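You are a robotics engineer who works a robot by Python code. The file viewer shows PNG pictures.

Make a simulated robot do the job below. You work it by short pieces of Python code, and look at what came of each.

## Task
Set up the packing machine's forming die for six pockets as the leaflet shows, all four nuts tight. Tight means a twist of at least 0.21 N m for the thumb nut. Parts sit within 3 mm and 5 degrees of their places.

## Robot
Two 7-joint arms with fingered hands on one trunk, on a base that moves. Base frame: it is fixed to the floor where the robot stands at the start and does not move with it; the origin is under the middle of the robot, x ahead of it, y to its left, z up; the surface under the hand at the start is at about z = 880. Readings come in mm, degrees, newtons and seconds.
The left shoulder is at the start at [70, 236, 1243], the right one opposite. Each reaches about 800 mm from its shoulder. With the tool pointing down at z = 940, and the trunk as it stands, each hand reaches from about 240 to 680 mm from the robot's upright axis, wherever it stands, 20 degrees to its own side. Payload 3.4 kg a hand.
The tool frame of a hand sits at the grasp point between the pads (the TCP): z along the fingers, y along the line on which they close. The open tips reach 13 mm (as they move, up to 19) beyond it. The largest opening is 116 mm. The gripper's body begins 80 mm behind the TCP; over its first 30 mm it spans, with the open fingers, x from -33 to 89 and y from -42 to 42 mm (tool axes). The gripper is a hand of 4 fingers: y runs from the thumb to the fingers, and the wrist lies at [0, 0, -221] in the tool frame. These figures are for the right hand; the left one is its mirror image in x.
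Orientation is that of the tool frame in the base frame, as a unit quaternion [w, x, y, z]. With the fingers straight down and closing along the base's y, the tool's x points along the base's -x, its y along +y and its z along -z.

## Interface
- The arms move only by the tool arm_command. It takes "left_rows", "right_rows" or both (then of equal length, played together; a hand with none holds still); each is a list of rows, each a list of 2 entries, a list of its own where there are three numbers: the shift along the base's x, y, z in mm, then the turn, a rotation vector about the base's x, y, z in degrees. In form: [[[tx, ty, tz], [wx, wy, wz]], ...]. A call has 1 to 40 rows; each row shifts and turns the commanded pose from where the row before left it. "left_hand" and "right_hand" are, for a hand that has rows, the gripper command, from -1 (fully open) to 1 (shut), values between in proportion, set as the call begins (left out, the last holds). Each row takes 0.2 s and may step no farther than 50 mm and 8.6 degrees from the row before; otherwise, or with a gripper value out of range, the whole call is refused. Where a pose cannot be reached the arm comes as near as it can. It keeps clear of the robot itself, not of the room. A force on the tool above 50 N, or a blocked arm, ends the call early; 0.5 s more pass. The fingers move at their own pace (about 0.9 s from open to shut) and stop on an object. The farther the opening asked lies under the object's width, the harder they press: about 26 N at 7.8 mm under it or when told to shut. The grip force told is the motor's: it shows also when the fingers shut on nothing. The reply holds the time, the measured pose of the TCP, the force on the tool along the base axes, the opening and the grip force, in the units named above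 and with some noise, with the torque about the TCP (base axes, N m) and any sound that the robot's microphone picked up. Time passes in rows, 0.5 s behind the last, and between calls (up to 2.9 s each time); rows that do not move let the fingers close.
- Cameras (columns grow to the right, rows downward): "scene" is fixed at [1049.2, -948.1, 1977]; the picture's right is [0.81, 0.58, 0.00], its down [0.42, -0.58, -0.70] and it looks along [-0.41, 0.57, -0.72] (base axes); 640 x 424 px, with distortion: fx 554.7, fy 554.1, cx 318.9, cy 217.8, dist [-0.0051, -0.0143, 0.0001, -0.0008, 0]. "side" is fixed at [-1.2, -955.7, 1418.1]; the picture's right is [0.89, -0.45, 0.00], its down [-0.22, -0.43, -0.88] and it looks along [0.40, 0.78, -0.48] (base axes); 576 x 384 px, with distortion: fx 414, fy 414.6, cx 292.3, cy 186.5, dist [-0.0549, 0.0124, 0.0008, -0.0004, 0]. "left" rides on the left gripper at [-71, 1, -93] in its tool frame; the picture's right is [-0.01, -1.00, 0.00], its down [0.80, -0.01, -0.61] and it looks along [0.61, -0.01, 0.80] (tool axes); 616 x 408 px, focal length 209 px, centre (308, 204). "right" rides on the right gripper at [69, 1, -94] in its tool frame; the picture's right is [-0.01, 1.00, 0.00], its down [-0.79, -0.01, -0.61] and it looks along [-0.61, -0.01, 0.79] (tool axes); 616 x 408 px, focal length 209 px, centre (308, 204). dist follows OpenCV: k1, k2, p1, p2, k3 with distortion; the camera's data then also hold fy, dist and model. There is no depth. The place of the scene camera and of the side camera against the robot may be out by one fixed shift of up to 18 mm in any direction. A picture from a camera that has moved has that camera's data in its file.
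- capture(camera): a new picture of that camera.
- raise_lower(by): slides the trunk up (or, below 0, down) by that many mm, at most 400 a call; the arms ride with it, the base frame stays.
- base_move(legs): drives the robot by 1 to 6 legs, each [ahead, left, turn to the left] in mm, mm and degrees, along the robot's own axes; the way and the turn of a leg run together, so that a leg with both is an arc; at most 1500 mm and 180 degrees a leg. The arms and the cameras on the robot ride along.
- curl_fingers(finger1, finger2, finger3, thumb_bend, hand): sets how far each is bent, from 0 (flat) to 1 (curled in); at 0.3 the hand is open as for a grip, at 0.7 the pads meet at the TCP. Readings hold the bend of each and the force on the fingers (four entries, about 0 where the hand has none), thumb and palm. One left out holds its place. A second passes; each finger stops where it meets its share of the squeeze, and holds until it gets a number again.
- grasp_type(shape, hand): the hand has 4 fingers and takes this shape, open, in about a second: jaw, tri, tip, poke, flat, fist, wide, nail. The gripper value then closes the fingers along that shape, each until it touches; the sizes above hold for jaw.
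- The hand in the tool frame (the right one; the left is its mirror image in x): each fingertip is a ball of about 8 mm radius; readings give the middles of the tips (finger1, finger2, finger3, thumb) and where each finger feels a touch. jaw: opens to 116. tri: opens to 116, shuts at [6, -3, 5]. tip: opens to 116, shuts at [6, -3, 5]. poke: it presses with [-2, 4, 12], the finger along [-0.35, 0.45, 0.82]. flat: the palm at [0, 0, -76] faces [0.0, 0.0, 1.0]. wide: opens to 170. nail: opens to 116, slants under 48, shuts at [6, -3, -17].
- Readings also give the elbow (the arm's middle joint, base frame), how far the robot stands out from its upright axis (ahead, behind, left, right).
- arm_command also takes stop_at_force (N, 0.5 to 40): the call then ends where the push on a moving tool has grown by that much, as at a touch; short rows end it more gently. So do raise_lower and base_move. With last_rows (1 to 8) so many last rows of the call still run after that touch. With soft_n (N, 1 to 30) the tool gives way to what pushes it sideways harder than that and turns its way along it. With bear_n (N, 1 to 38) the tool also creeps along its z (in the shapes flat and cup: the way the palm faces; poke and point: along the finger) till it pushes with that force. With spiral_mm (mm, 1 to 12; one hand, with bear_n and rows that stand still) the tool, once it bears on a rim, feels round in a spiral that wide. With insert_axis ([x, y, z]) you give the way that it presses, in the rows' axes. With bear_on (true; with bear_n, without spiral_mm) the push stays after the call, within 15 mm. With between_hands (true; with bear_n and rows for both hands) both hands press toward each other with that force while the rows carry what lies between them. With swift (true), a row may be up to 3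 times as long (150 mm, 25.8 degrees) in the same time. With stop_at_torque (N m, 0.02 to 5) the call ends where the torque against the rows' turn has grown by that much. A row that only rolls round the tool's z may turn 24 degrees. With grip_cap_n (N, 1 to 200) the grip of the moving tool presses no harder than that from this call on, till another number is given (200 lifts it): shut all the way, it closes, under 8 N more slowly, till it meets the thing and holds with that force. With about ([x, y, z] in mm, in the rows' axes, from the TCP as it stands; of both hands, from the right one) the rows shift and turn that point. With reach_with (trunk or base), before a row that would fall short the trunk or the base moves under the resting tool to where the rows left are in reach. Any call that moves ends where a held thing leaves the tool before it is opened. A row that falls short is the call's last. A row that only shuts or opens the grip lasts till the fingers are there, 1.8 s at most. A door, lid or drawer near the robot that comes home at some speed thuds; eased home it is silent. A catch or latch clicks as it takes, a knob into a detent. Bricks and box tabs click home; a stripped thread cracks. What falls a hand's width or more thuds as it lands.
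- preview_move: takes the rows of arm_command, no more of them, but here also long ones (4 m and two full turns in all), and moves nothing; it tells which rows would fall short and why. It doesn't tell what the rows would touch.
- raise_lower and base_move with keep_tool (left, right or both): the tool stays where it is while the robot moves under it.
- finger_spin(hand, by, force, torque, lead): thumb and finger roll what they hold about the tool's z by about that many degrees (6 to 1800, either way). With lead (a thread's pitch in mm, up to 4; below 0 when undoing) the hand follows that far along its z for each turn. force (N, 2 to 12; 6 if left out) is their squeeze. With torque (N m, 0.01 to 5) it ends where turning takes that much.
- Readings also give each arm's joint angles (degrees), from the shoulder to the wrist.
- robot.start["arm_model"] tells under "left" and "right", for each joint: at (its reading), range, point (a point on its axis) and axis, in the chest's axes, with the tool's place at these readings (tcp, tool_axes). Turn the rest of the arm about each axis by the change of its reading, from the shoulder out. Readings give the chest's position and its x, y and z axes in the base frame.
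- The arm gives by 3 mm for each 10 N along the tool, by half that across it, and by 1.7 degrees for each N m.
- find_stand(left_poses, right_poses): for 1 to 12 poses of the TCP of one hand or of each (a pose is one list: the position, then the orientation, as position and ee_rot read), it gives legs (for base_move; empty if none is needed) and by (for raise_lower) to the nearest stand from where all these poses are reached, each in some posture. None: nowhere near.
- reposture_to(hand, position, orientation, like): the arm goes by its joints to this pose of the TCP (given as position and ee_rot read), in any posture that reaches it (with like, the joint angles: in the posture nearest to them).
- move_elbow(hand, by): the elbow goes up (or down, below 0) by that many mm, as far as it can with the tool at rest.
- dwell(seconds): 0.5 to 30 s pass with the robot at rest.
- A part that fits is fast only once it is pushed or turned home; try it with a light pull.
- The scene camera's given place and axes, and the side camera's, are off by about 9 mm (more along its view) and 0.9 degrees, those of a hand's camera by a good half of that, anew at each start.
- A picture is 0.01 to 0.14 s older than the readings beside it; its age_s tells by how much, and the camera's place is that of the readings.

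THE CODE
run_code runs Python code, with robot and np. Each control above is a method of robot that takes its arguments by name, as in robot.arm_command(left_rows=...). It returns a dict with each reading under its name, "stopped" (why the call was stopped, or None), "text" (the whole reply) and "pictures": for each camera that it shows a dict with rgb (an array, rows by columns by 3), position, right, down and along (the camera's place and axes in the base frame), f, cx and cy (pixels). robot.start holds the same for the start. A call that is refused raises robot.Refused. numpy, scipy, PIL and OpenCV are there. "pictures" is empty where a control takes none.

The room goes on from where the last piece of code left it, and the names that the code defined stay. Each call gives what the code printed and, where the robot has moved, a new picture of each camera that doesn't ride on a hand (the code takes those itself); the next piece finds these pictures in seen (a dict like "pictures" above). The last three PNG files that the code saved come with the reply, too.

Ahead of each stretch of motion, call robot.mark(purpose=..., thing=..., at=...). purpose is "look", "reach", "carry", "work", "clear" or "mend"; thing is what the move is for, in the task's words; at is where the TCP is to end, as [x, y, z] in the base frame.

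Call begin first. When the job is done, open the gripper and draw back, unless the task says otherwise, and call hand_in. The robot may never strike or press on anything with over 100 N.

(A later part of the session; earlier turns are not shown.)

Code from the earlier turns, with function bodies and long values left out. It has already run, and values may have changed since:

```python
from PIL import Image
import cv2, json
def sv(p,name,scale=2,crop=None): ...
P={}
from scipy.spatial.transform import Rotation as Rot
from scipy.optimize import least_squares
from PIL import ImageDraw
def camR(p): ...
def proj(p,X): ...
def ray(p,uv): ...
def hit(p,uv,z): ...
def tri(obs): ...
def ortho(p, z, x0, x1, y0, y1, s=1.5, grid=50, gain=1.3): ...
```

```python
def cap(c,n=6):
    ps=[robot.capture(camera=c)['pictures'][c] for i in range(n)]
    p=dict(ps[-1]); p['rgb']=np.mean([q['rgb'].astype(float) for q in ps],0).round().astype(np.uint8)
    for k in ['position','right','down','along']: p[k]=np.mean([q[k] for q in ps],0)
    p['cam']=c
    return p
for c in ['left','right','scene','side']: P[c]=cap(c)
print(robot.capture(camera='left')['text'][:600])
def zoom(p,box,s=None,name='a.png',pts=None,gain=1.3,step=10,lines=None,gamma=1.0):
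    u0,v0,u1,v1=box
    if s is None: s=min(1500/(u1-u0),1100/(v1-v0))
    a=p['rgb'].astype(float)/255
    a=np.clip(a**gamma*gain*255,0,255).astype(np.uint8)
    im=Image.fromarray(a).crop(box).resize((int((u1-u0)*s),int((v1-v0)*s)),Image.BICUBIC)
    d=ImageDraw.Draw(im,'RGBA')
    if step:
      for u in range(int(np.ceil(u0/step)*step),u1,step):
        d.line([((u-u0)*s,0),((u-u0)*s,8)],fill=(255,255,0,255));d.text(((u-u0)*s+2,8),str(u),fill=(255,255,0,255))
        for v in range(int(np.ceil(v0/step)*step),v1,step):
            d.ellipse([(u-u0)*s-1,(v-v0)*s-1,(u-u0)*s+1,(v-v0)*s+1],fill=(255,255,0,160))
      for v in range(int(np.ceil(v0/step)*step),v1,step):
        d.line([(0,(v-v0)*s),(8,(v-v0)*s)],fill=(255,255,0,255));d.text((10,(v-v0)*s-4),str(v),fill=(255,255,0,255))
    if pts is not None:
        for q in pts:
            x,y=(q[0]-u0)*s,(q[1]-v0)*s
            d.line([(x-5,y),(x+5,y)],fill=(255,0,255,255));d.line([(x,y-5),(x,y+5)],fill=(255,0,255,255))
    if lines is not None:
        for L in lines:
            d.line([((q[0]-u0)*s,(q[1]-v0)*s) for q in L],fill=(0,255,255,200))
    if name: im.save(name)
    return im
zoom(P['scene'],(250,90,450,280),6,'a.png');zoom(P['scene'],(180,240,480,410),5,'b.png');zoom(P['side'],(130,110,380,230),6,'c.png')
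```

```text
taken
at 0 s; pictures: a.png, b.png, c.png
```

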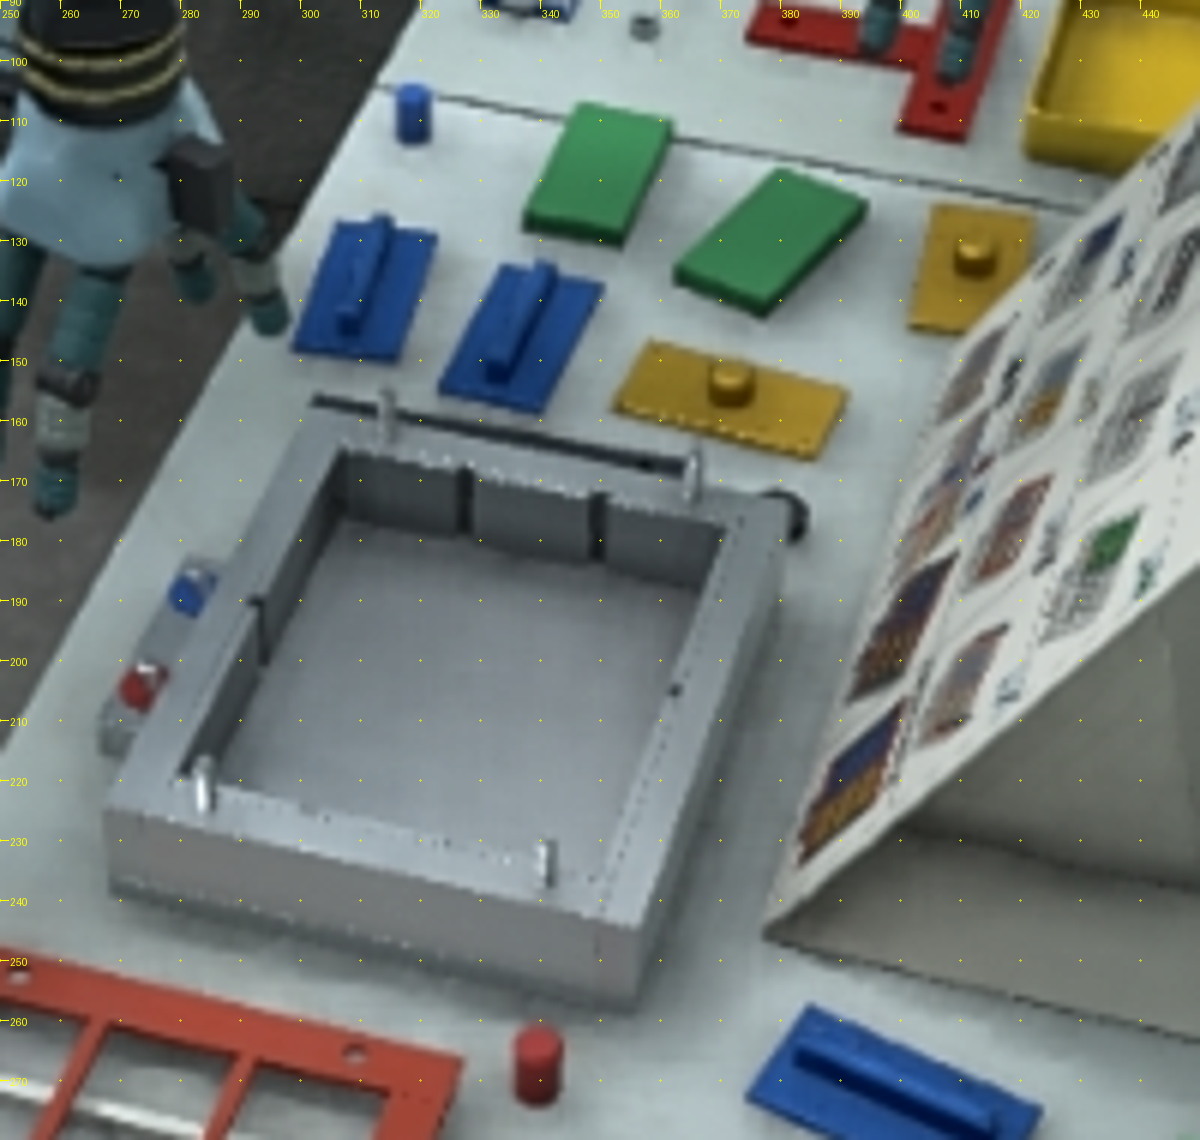

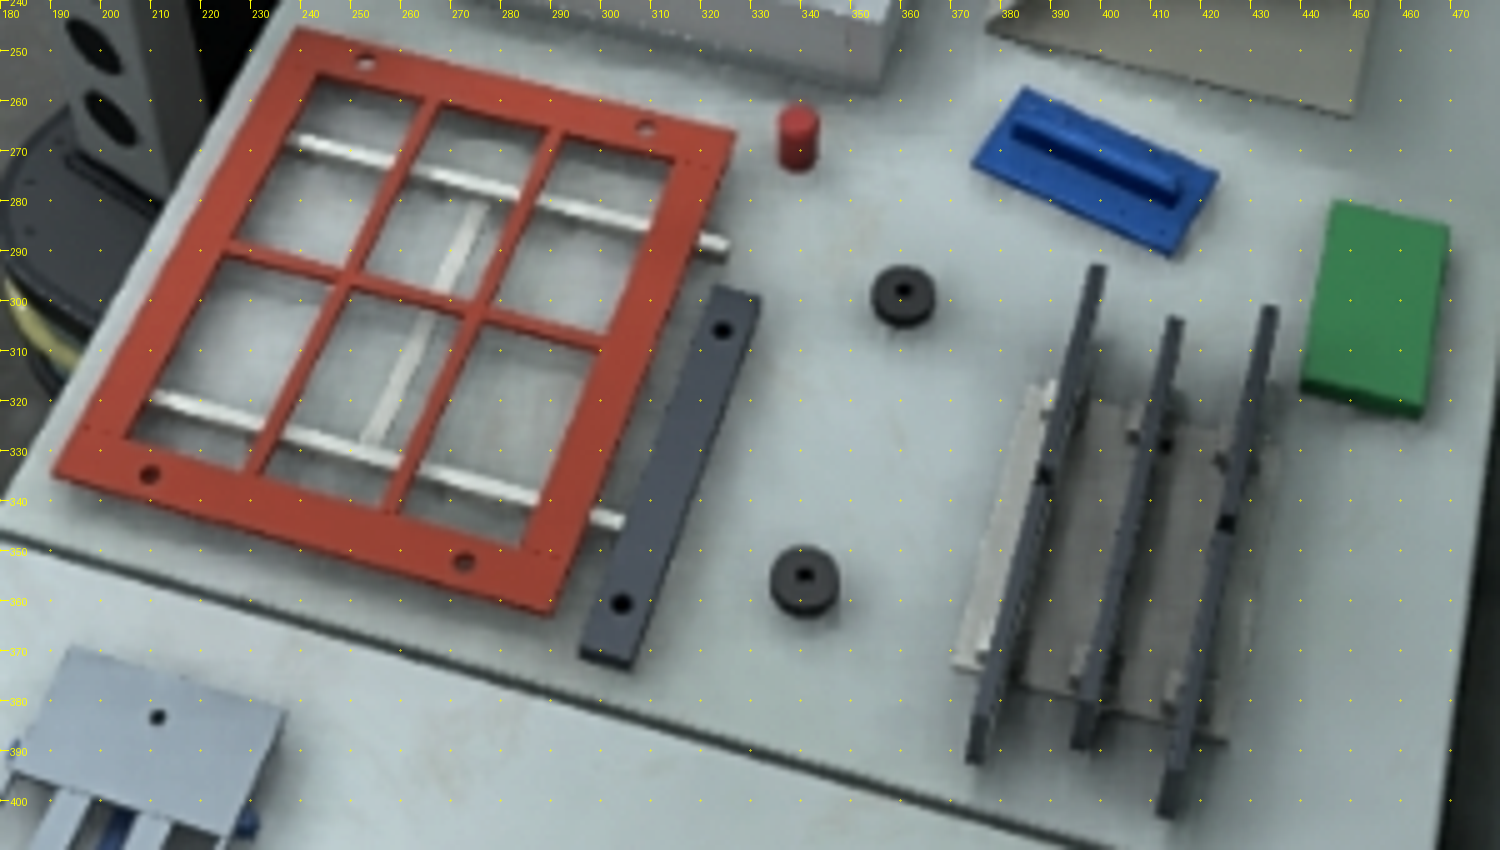

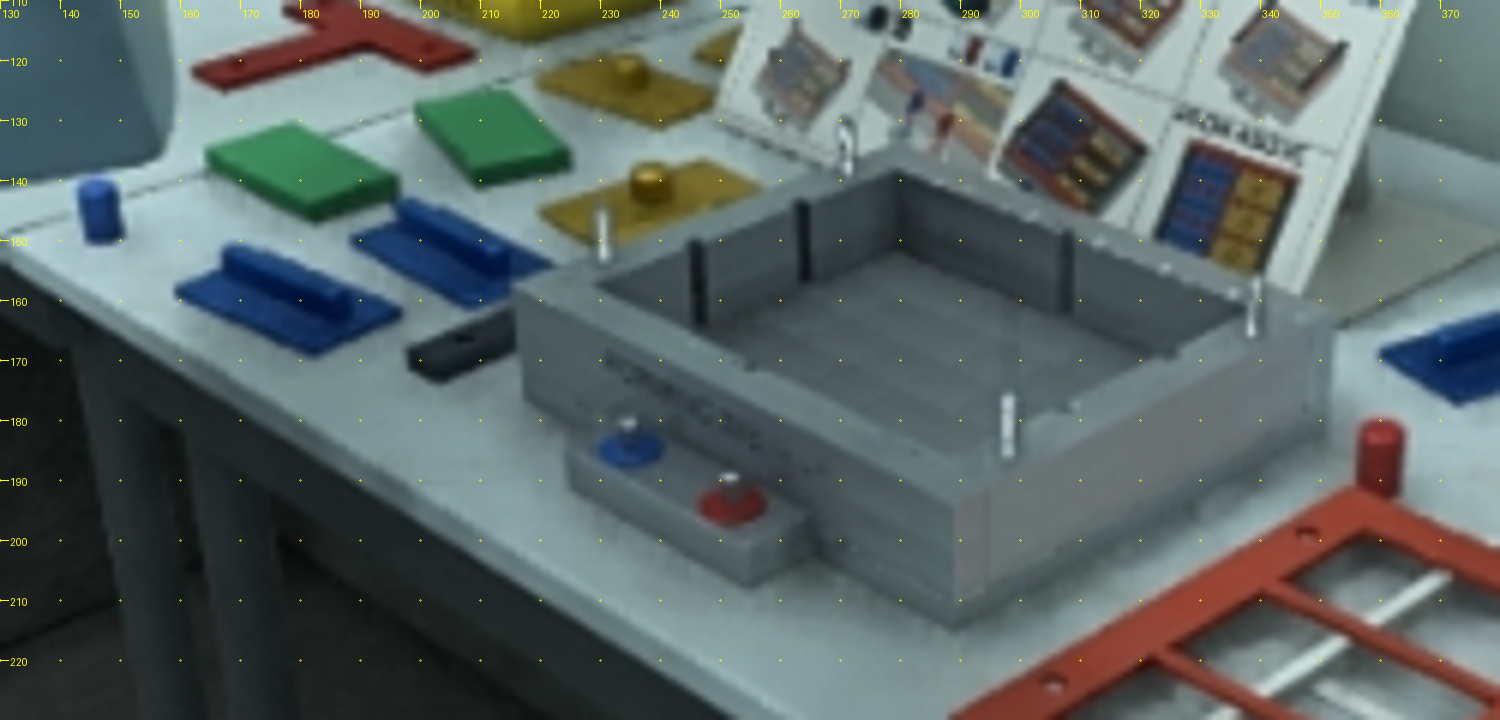

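```python
zoom(P['side'],(280,140,530,305),6,'a.png');zoom(P['right'],(270,0,616,240),4.5,'b.png');zoom(P['right'],(70,50,370,310),5,'c.png')
```

```text
at 0 s; pictures: a.png, b.png, c.png
```

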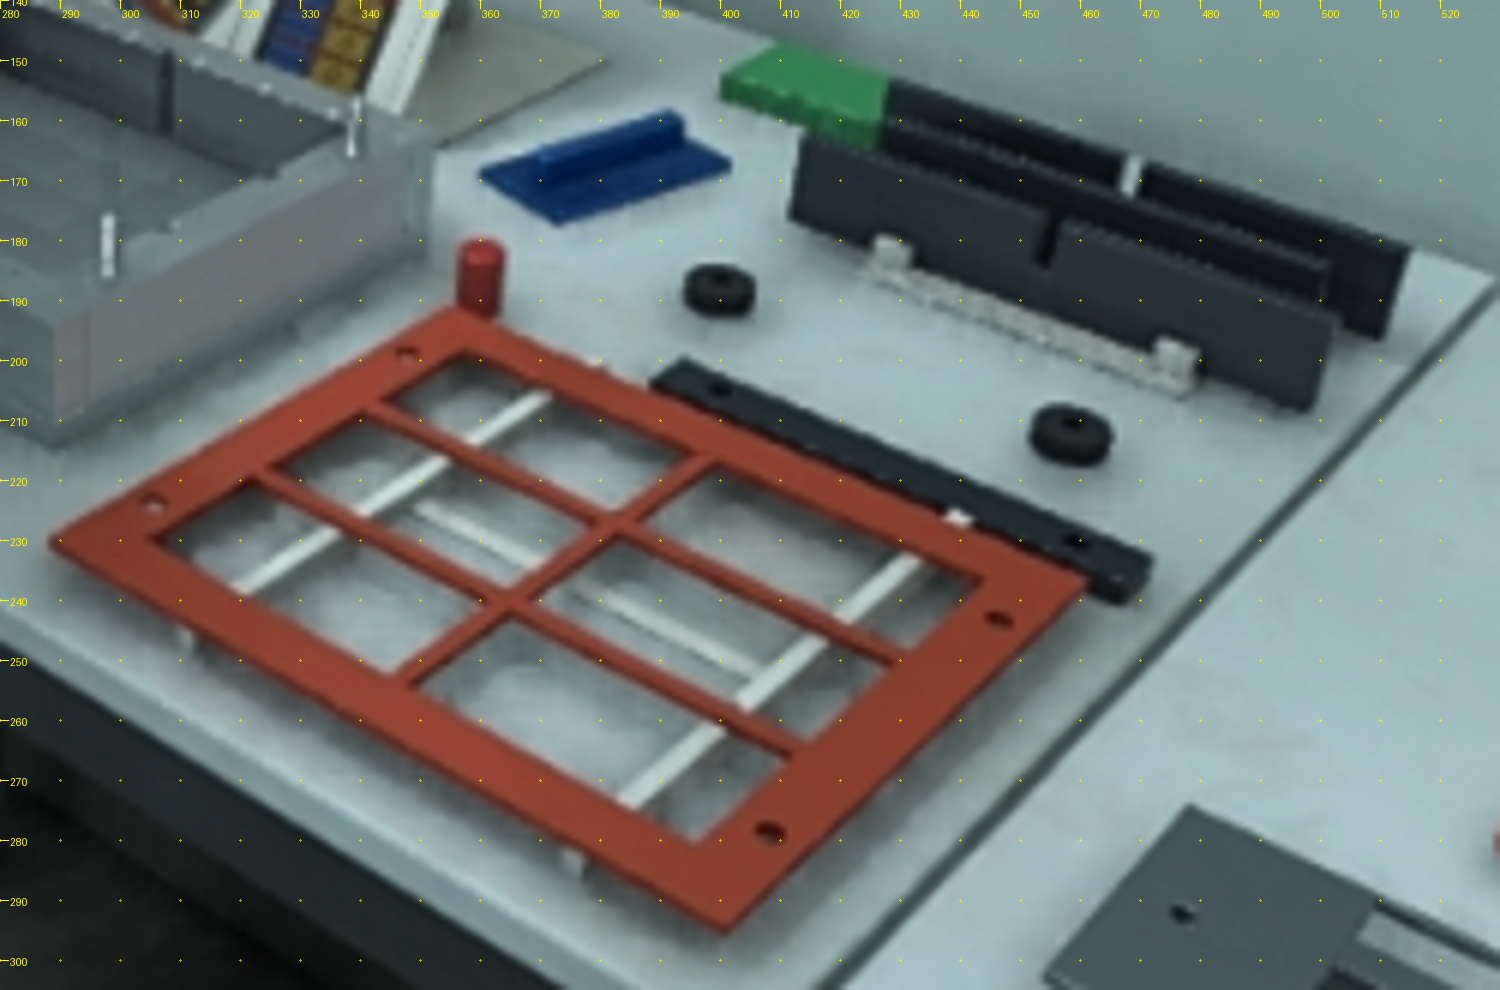

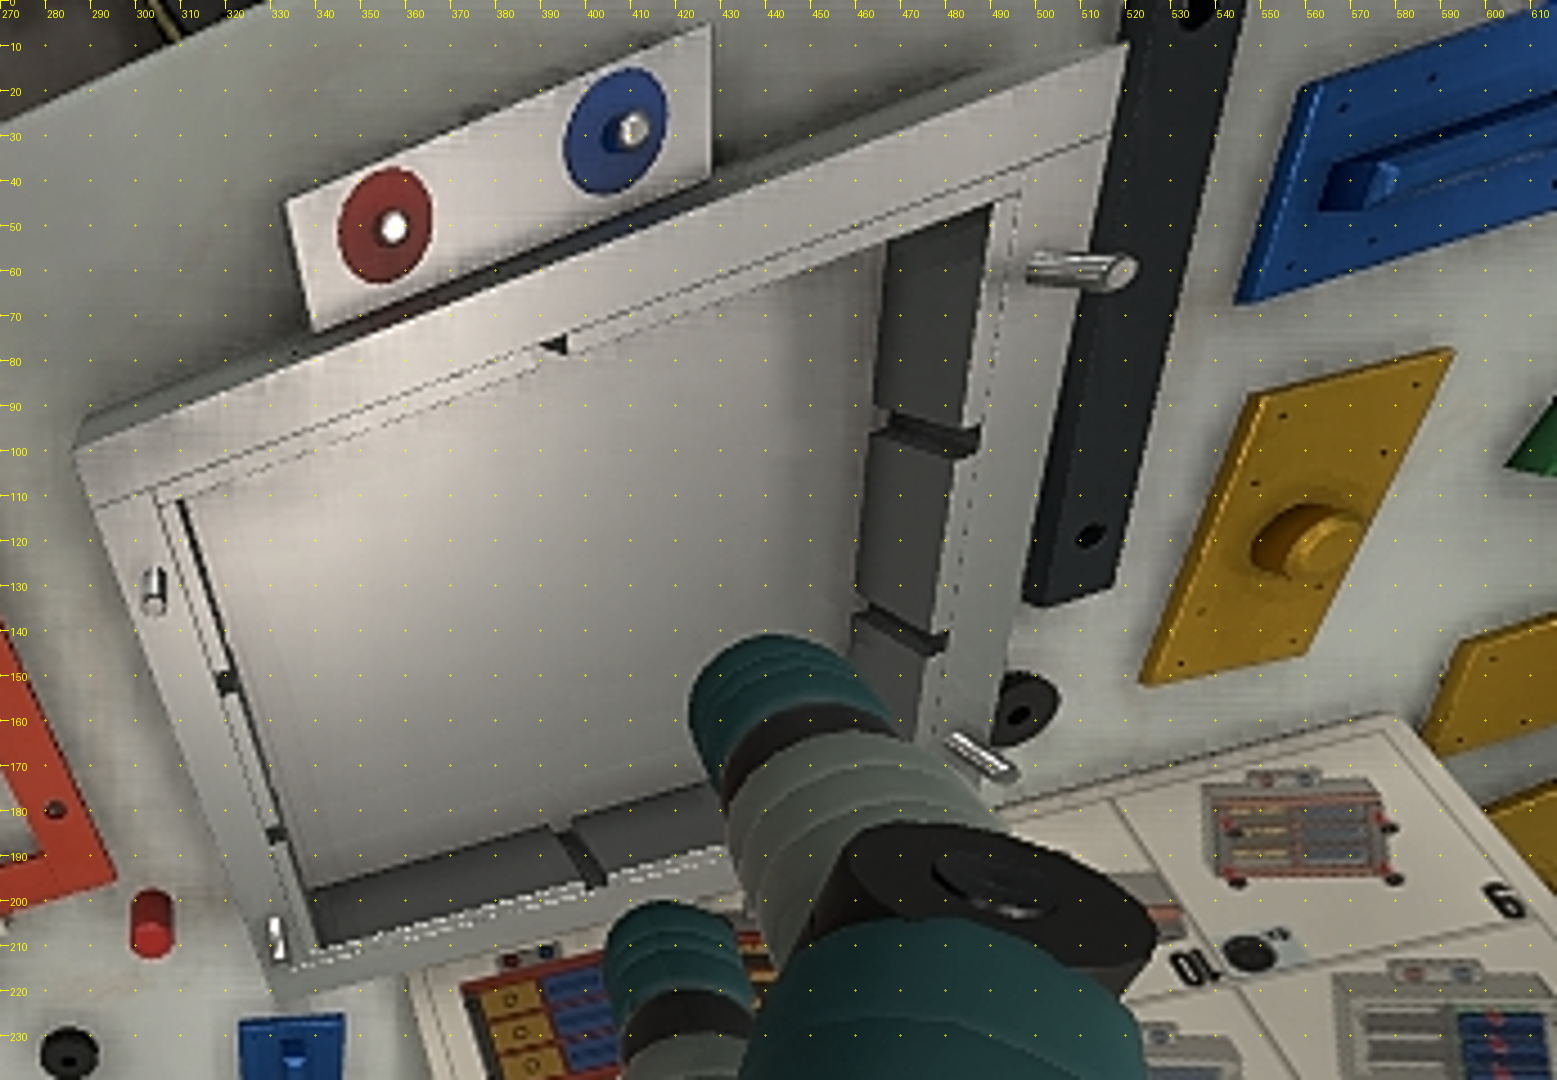

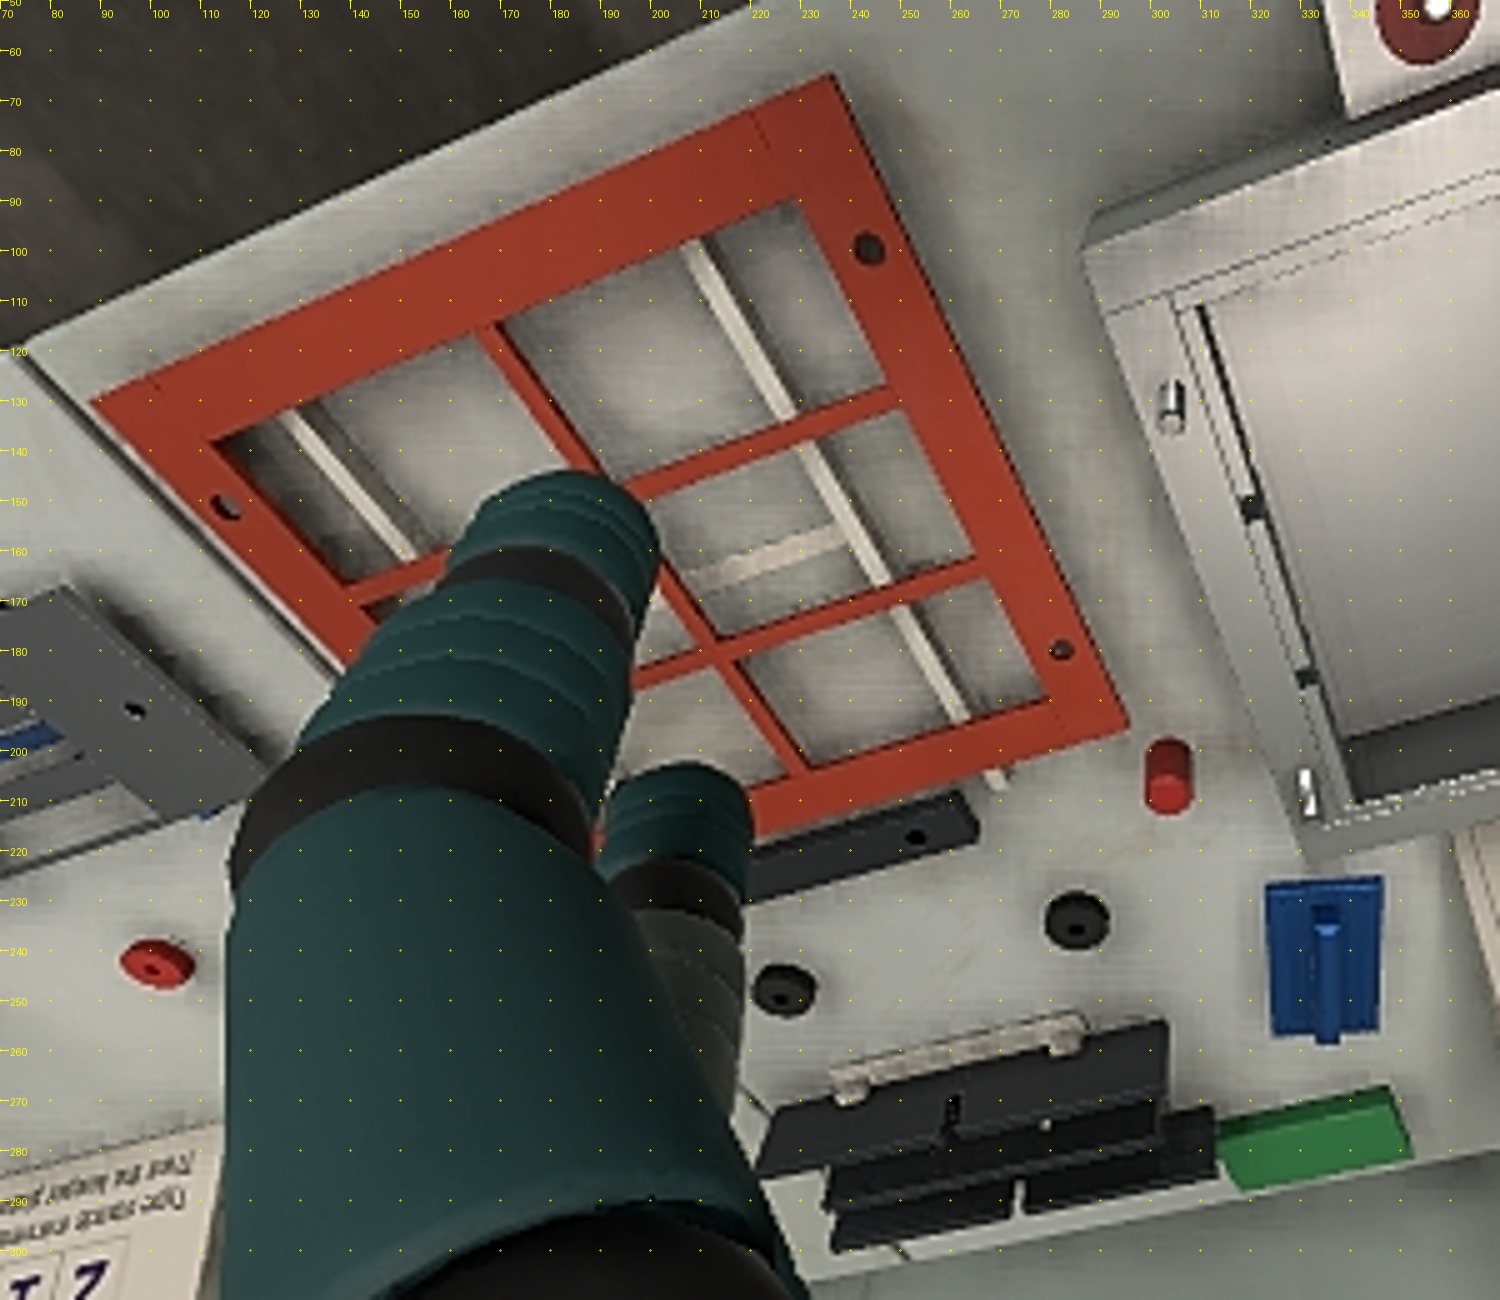

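```python
zoom(P['left'],(130,50,390,270),5,'a.png');zoom(P['left'],(340,30,616,230),5,'b.png');zoom(P['left'],(70,0,560,130),3.5,'c.png',step=0)
```

```text
at 0 s; pictures: a.png, b.png, c.png
```

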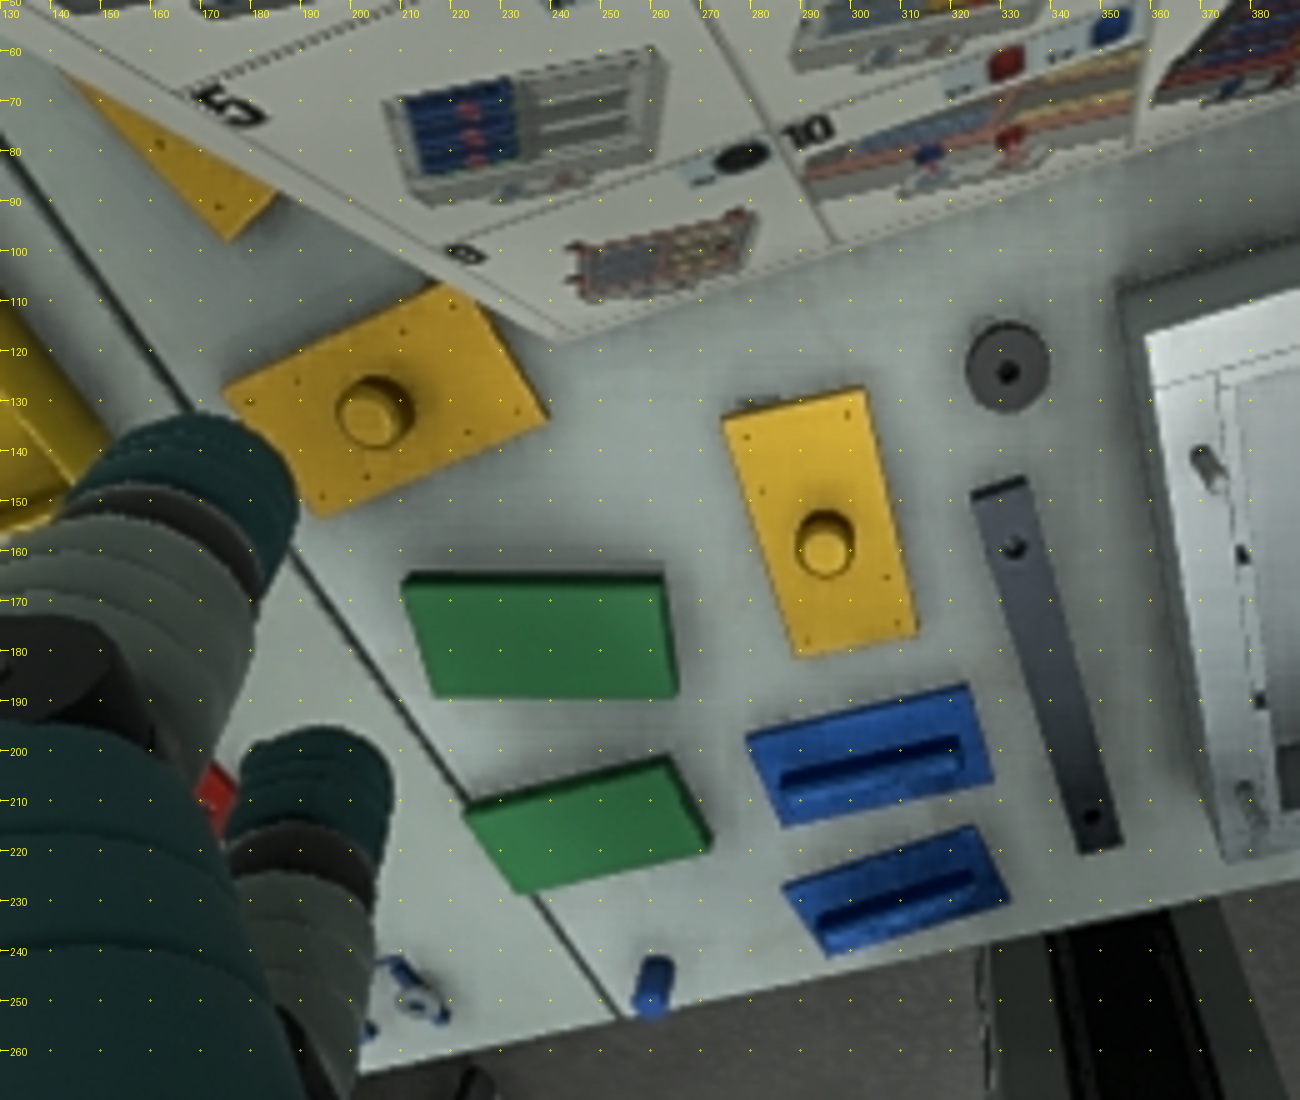

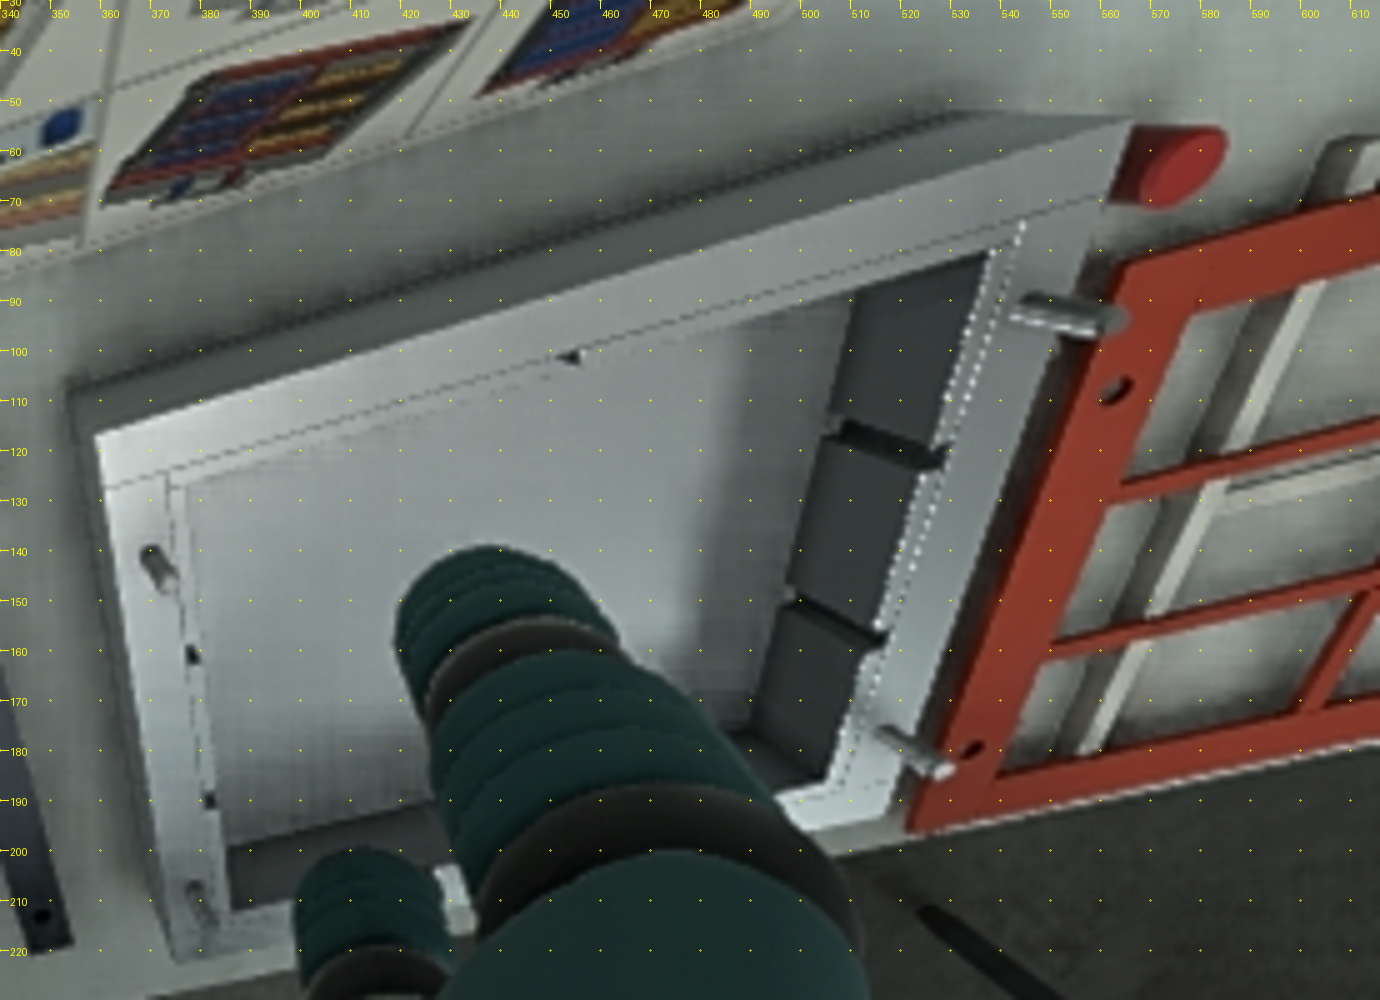

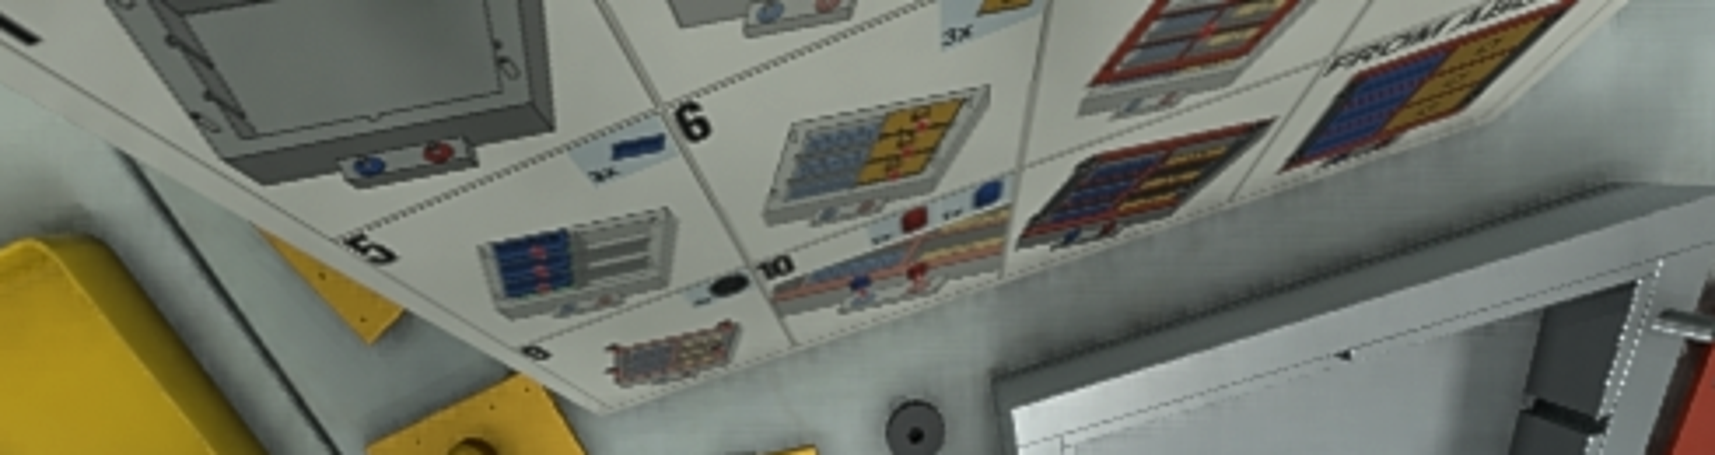

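```python
r=robot.capture(camera='left'); print({k:v for k,v in r.items() if k!='pictures'})
for i in range(3):
    q=robot.capture(camera='left')['pictures']['left']; print(q['position'],q['along'])
PIC={'sc0':P['scene'],'sd0':P['side'],'r0':P['right'],'l0':P['left']}
OBS=[]
def add(pic,box,s,d,sig=1.0):
    for k,(x,y) in d.items():
        OBS.append((pic,k,np.array([box[0]+x/s,box[1]+y/s]),sig))
add('sc0',(250,90),6,dict(dNR=(104,808),dFR=(642,928),dFL=(787,500),iNL=(341,449),iFL=(727,529),iNR=(178,780),sNL=(388,392),sFL=(696,455),sNR=(204,764),sFR=(546,845),bLF=(646,465),
 y1FL=(848,390),y1FR=(815,456),y1NR=(612,405),y1NL=(650,341),g1NL=(579,101),g1FL=(673,120),g1FR=(622,232),g1NR=(524,217),g2NL=(781,167),g2FL=(868,201),g2FR=(763,303),g2NR=(674,268),capB=(414,92),nipR=(148,671),nipB=(196,573)))
add('sc0',(180,240),5,dict(fLN=(365,62),fLF=(646,126),fRN=(150,474),fRF=(464,562),fcLN=(297,27),fcLF=(737,131),fcRN=(52,469),fcRF=(551,610),bR1=(723,330),bR2=(621,603),n1=(903,290),n2=(805,575),
 b3NL=(1025,87),b3NR=(972,162),b3FR=(1172,253),b3FL=(1218,174),g3NL=(1335,200),g3FL=(1449,226),g3FR=(1423,406),capR=(798,120),d1L=(1097,266),d1R=(981,715),d2L=(1175,318),d2R=(1090,705),d3L=(1270,308),d3R=(1175,770)))
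add('sd0',(130,110),6,dict(dNL=(517,284),dNR=(955,503),dFR=(1338,318),iNL=(594,285),iFL=(896,168),sNL=(603,207),sFL=(847,122),sNR=(1008,397),sFR=(1256,278),bLN=(464,338),y1FL=(705,159),y1NL=(540,210),
 g1NL=(205,153),g1FL=(294,123),g1FR=(399,176),g1NR=(315,208),g2NL=(415,104),g2FL=(505,87),g2FR=(572,150),g2NR=(480,169),capB=(98,187),nipR=(731,478),nipB=(629,424)))
add('sd0',(280,140),6,dict(fLN=(154,502),fLF=(407,352),fRN=(769,831),fRF=(998,619),fcLN=(48,541),fcLF=(459,303),fcRN=(724,926),fcRF=(1090,580),bR1=(720,388),bR2=(1076,541),n1=(720,277),n2=(1072,423),
 b3NL=(480,172),b3NR=(557,220),b3FR=(731,162),g3NL=(721,76),g3FL=(785,42),capR=(481,247),d1L=(801,138),d1R=(1337,315),d2L=(882,118),d2R=(1328,262),d3L=(889,78),d3R=(1410,246)))
add('r0',(270,0),4.5,dict(dNL=(1128,43),dNR=(74,449),dFR=(279,1008),iNL=(992,203),iNR=(180,500),iFR=(319,948),sNL=(1122,272),sFL=(1005,770),sNR=(153,606),sFR=(277,953),n3=(1018,714),bLF=(1091,536),bLN=(1192,14),
 y1FL=(1306,655),y1FR=(1141,683),y1NR=(1250,396),y1NL=(1453,348),nipR=(394,228),nipB=(634,129)))
add('r0',(70,50),5,dict(fLN=(869,249),fLF=(1061,650),fRN=(226,506),fcLN=(832,74),fcLF=(1130,727),fcRN=(89,402),bR1=(916,837),n1=(1076,929),n2=(781,999),b3NL=(1382,878),b3NR=(1266,886),b3FR=(1273,1036),b3FL=(1378,1032),
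 g3NL=(1388,1100),g3FL=(1412,1157),g3FR=(1240,1190),capR=(1168,797),d3L=(1216,1177),d3R=(832,1250)))
add('l0',(130,50),5,dict(n3=(1008,372),bLF=(1015,546),bLN=(1092,816),y1FL=(721,419),y1FR=(864,390),y1NR=(919,635),y1NL=(794,658),g1NL=(519,894),g1FL=(464,816),g1FR=(668,768),g1NR=(712,852),g2NL=(435,696),g2FL=(402,584),g2FR=(664,584),g2NR=(679,698),capB=(651,1007)))
add('l0',(340,30),5,dict(dNL=(178,962),dFR=(1135,118),dFL=(95,436),iNL=(232,911),iFL=(186,486),iNR=(825,781),iFR=(990,252),sFL=(166,583),sNR=(944,770),sFR=(1112,322),fLN=(973,749),fLF=(1116,391),fcLN=(908,833),fcLF=(1122,268),capR=(1183,170)))
CAMS=['scene','side','left','right']
CORR={c:np.zeros(6) for c in CAMS}
def corrected(p,c6=None,w6=None):
    if c6 is None: c6=CORR[p['cam']]
    q=dict(p);R=camR(p)
    pos=p['position']+c6[:3]@R
    R2=Rot.from_rotvec(np.radians(c6[3:6])).as_matrix()@R
    if w6 is not None:
        pos=pos+w6[:3]; R2=R2@Rot.from_rotvec(np.radians(w6[3:])).as_matrix().T
    q['position']=pos;q['right'],q['down'],q['along']=R2
    return q
LEVEL=[['dNL','dNR','dFR','dFL','iNL','iNR','iFL','iFR'],['sNL','sNR','sFL','sFR'],['fLN','fLF','fRN','fRF','fcLN','fcLF','fcRN','fcRF'],['n1','n2','n3'],['bR1','bR2','bLF','bLN'],
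 ['g1NL','g1NR','g1FL','g1FR','g2NL','g2NR','g2FL','g2FR','g3NL','g3FL','g3FR'],['y1FL','y1FR','y1NR','y1NL','b3NL','b3NR','b3FR','b3FL'],['capR','capB'],['nipR','nipB'],['d1L','d1R','d2L','d2R','d3L','d3R']]
PT={};WC={}
def bundle(verbose=True,psig=(0.7,0.1)):
    names=sorted({o[1] for o in OBS if sum(1 for q in OBS if q[1]==o[1])>=2})
    obs=[o for o in OBS if o[1] in names]
    pics=sorted({o[0] for o in obs if PIC[o[0]]['cam'] in('left','right')})
    X0=np.array([PT[n] if n in PT else tri([(corrected(PIC[o[0]]),o[2]) for o in obs if o[1]==n])[0] for n in names])
    ix={n:i for i,n in enumerate(names)}
    grp={}
    for o in obs: grp.setdefault(o[0],[]).append(o)
    G={k:(np.array([ix[o[1]] for o in g]),np.array([o[2] for o in g]),np.array([o[3] for o in g])) for k,g in grp.items()}
    n0=24+6*len(pics)
    def f(x,det=False):
        C=dict(zip(CAMS,x[:24].reshape(4,6)));W=dict(zip(pics,x[24:n0].reshape(-1,6)));X=x[n0:].reshape(-1,3);r=[];D={}
        for k,(ii,uv,sg) in G.items():
            p=corrected(PIC[k],C[PIC[k]['cam']],W.get(k));e=proj(p,X[ii])-uv;D[k]=e
            r.append((e/(0.4*sg[:,None])).ravel())
        if det: return D
        for c in CAMS:
            s=(12,0.7) if c in('scene','side') else (3,0.35)
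            r.append(C[c][:3]/s[0]);r.append(C[c][3:]/s[1])
        for k in pics: r.append(W[k][:3]/psig[0]);r.append(W[k][3:]/psig[1])
        for L in LEVEL:
            z=np.array([X[ix[n],2] for n in L if n in ix])
            if len(z)>1:r.append((z-z.mean())/0.4)
        return np.concatenate(r)
    x0=np.concatenate([np.concatenate([CORR[c] for c in CAMS])]+[WC.get(k,np.zeros(6)) for k in pics]+[X0.ravel()])
    s=least_squares(f,x0,loss='soft_l1',f_scale=1.5,max_nfev=30)
    x=s.x
    for c,v in zip(CAMS,x[:24].reshape(4,6)): CORR[c]=v
    for k,v in zip(pics,x[24:n0].reshape(-1,6)): WC[k]=v
    for n,v in zip(names,x[n0:].reshape(-1,3)): PT[n]=v
    if verbose:
        for c in CAMS: print(c,CORR[c].round(2))
        D=f(x,True)
        for k in D:
            print(k,'rms',np.sqrt((D[k]**2).mean()).round(2),WC.get(k,np.zeros(0)).round(2),[(o[1],e.round(1).tolist()) for o,e in zip(grp[k],D[k]) if np.abs(e).max()>1.2])
def C(k): return corrected(PIC[k],None,WC.get(k))
np.set_printoptions(suppress=True,linewidth=160)
bundle()
for n in PT: print(n,PT[n].round(1))
```

```text
{'stopped': None, 'text': 'taken', 'taken': ''}
[ 594.7  200.9 1282.8] [-0.6061 -0.0058 -0.7954]
[ 594.7  200.9 1282.8] [-0.6061 -0.0058 -0.7954]
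[ 594.7  200.9 1282.8] [-0.6061 -0.0058 -0.7954]
scene [-4.7   2.57  0.13 -0.09 -0.05 -0.4 ]
side [-10.3    8.14   1.06   0.45  -0.49  -0.42]
left [-1.89  5.01  0.19 -0.07 -0.05  0.37]
right [-1.64  2.26  4.56 -0.37 -0.09 -0.52]
sc0 rms 0.24 [] []
sd0 rms 0.37 [] [('dFR', [0.1, -1.6]), ('fcLF', [-1.8, 0.1])]
r0 rms 0.36 [ 0.2  -0.09 -0.07  0.02  0.02 -0.02] [('sFR', [0.2, 2.0])]
l0 rms 0.27 [-0.15  0.09  0.1   0.01 -0.01  0.02] []
b3FL [755.9 -95.5 880. ]
b3FR [ 759.9 -152.2  879.8]
b3NL [ 646.4 -103.2  879.7]
b3NR [ 649.7 -159.5  879.6]
bLF [403.1 149.9 886.3]
bLN [261.2  97.9 886.2]
bR1 [ 609.  -319.7  886.3]
bR2 [ 655.5 -464.2  886.3]
capB [133.  329.7 903.7]
capR [ 573.8 -203.6  903.7]
d1L [ 745.2 -210.   922.8]
d1R [ 820.3 -436.9  923.1]
d2L [ 789.5 -214.9  922.9]
d2R [ 854.3 -406.5  923. ]
d3L [ 823.2 -184.6  923.1]
d3R [ 897.  -412.4  923.1]
dFL [499.2 120.5 933.6]
dFR [ 587.2 -148.2  933.8]
dNL [271.7  46.7 933.7]
dNR [ 358.8 -221.4  933.5]
fLF [ 509.1 -244.   891.3]
fLN [ 365.  -291.   891.2]
fRF [ 588.7 -489.9  891.2]
fRN [ 444.4 -536.4  891.3]
fcLF [ 546.7 -218.6  891. ]
fcLN [ 319.8 -292.6  890.8]
fcRF [ 635.  -487.7  891.2]
fcRN [ 406.6 -560.9  891.2]
g1FL [255.2 410.4 887.6]
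g1FR [287.4 305.8 887.5]
g1NL [201.4 394.1 887.4]
g1NR [235.5 288.5 887.4]
g2FL [382.3 407.3 887.5]
g2FR [383.9 296.4 887.5]
g2NL [326.5 407.2 887.5]
g2NR [328.1 295.7 887.6]
g3FL [865.7 -66.3 887.6]
g3FR [ 899.1 -168.7  887.5]
g3NL [811.  -84.  887.4]
iFL [484.4  87.9 933.6]
iFR [ 554.7 -131.2  933.7]
iNL [302.9  29.1 933.6]
iNR [ 373.9 -189.3  933.5]
n1 [ 667.1 -251.5  888.2]
n2 [ 714.2 -407.   888.1]
n3 [473.9 158.7 888.1]
nipB [284.9 -62.4 910.6]
nipR [ 305.9 -126.   910.5]
sFL [460.9  95.9 959.8]
sFR [ 540.8 -152.1  959.8]
sNL [317.2  50.7 960.2]
sNR [ 397.  -198.1  960.4]
y1FL [452.  268.7 880.1]
y1FR [464.5 211.7 879.8]
y1NL [345.1 244.1 879.9]
y1NR [358.7 186.1 879.7]
at 0 s; pictures: none, as the robot has not moved
```

```python
DC=np.mean([PT[n] for n in ['iNL','iNR','iFL','iFR','dNL','dNR','dFL','dFR']],0); DC[2]=0
vv=(PT['iNL']+PT['iFL']+PT['dNL']+PT['dFL']+PT['sNL']+PT['sFL'])-(PT['iNR']+PT['iFR']+PT['dNR']+PT['dFR']+PT['sNR']+PT['sFR'])
uu=(PT['iFL']+PT['iFR']+PT['dFL']+PT['dFR']+PT['sFL']+PT['sFR'])-(PT['iNR']+PT['iNL']+PT['dNR']+PT['dNL']+PT['sNR']+PT['sNL'])
print(np.degrees(np.arctan2(uu[1],uu[0])),np.degrees(np.arctan2(vv[1],vv[0]))-90,DC)
TH=17.85
def Rz(a): return Rot.from_euler('z',a,degrees=True).as_matrix()
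def D2B(X): return np.asarray(X,float)@Rz(TH).T+DC
def B2D(X): return (np.asarray(X,float)-DC)@Rz(TH)
for n in PT: print(n,B2D(PT[n]).round(1),end='; ')
print('robot',B2D([0,0,0]))
def orthoD(p,z,u0,u1,v0,v1,s=1.5,grid=50,gain=1.3,name=None,pts=None,gamma=1.0,lines=None):
    H=int((u1-u0)*s);W=int((v1-v0)*s)
    xs=u1-(np.arange(H)+.5)/s; ys=v1-(np.arange(W)+.5)/s
    X=D2B(np.stack(np.broadcast_arrays(xs[:,None],ys[None,:],z),-1).astype(float))
    uv=proj(p,X).astype(np.float32)
    out=cv2.remap(p['rgb'],uv[...,0]-0.5,uv[...,1]-0.5,cv2.INTER_CUBIC)
    out[((X-p['position'])@camR(p)[2])<=0]=0
    im=Image.fromarray(np.clip((out/255.)**gamma*255*gain,0,255).astype(np.uint8));d=ImageDraw.Draw(im,'RGBA')
    if grid:
        for x in np.arange(np.ceil(u0/grid)*grid,u1,grid):
            d.line([(0,(u1-x)*s),(W,(u1-x)*s)],fill=(255,255,0,45));d.text((2,(u1-x)*s),str(int(x)),fill=(255,255,0,255))
        for y in np.arange(np.ceil(v0/grid)*grid,v1,grid):
            d.line([((v1-y)*s,0),((v1-y)*s,H)],fill=(255,255,0,45));d.text(((v1-y)*s+2,2),str(int(y)),fill=(255,255,0,255))
    if pts is not None:
        for q in pts:
            x,y=(v1-q[1])*s,(u1-q[0])*s
            d.line([(x-5,y),(x+5,y)],fill=(255,0,255,255));d.line([(x,y-5),(x,y+5)],fill=(255,0,255,255))
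    if lines is not None:
        for L in lines: d.line([((v1-q[1])*s,(u1-q[0])*s) for q in L],fill=(0,255,255,200))
    if name: im.save(name)
    return im
orthoD(C('sc0'),880,-250,480,-560,600,1.4,name='a.png')
zoom(P['side'],(0,100,480,384),3.3,'b.png',gamma=0.6,step=20,gain=1.2)
zoom(P['scene'],(120,0,340,370),3,'c.png',gamma=0.6,step=20,gain=1.2)
```

```text
17.809669198447164 17.93652928720155 [429.10013732 -50.73809799   0.        ]
b3FL [ 297.3 -142.8  880. ]; b3FR [ 283.8 -197.9  879.8]; b3NL [ 190.7 -116.5  879.7]; b3NR [ 176.6 -171.1  879.6]; bLF [ 36.8 199.  886.3]; bLN [-114.3  192.9  886.2]; bR1 [  88.8 -311.1  886.3]; bR2 [  88.8 -462.9  886.3]; capB [-165.3  452.9  903.7]; capR [  90.9 -189.9  903.7]; d1L [ 252.1 -248.5  922.8]; d1R [ 254.  -487.5  923.1]; d2L [ 292.8 -266.7  922.9]; d2R [ 295.7 -469.   923. ]; d3L [ 334.1 -248.2  923.1]; d3R [ 334.5 -487.7  923.1]; dFL [119.2 141.5 933.6]; dFR [ 120.6 -141.2  933.8]; dNL [-120.   141.   933.7]; dNR [-119.2 -140.8  933.5]; fLF [  16.9 -208.5  891.3]; fLN [-134.7 -209.1  891.2]; fRF [  17.3 -466.9  891.2]; fRN [-134.3 -467.   891.3]; fcLF [  60.5 -195.9  891. ]; fcLN [-178.2 -196.7  890.8]; fcRF [  62.1 -479.1  891.2]; fcRN [-177.8 -478.7  891.2]; g1FL [-24.2 492.2 887.6]; g1FR [-25.6 382.8 887.5]; g1NL [-80.4 493.3 887.4]; g1NR [-80.3 382.2 887.4]; g2FL [ 95.9 450.4 887.5]; g2FR [ 63.4 344.3 887.5]; g2NL [ 42.7 467.4 887.5]; g2NR [ 10.  360.7 887.6]; g3FL [ 410.8 -148.6  887.6]; g3FR [ 411.3 -256.3  887.5]; g3NL [ 353.3 -148.8  887.4]; iFL [ 95.1 115.1 933.6]; iFR [  94.9 -115.1  933.7]; iNL [-95.6 114.6 933.6]; iNR [ -95.  -115.   933.5]; n1 [ 165.  -264.1  888.2]; n2 [ 162.2 -426.5  888.1]; n3 [106.8 185.6 888.1]; nipB [-140.9   33.1  910.6]; nipR [-140.3  -33.9  910.5]; sFL [ 75.3 129.8 959.8]; sFR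 [  75.2 -130.7  959.8]; sNL [-75.4 130.8 960.2]; sNR [ -75.7 -130.5  960.4]; y1FL [119.7 297.  880.1]; y1FR [114.1 238.9 879.8]; y1NL [ 10.4 306.4 879.9]; y1NR [  5.6 247.1 879.7]; robot [-392.89167661  179.82606286    0.        ]
at 0 s; pictures: a.png, b.png, c.png
```

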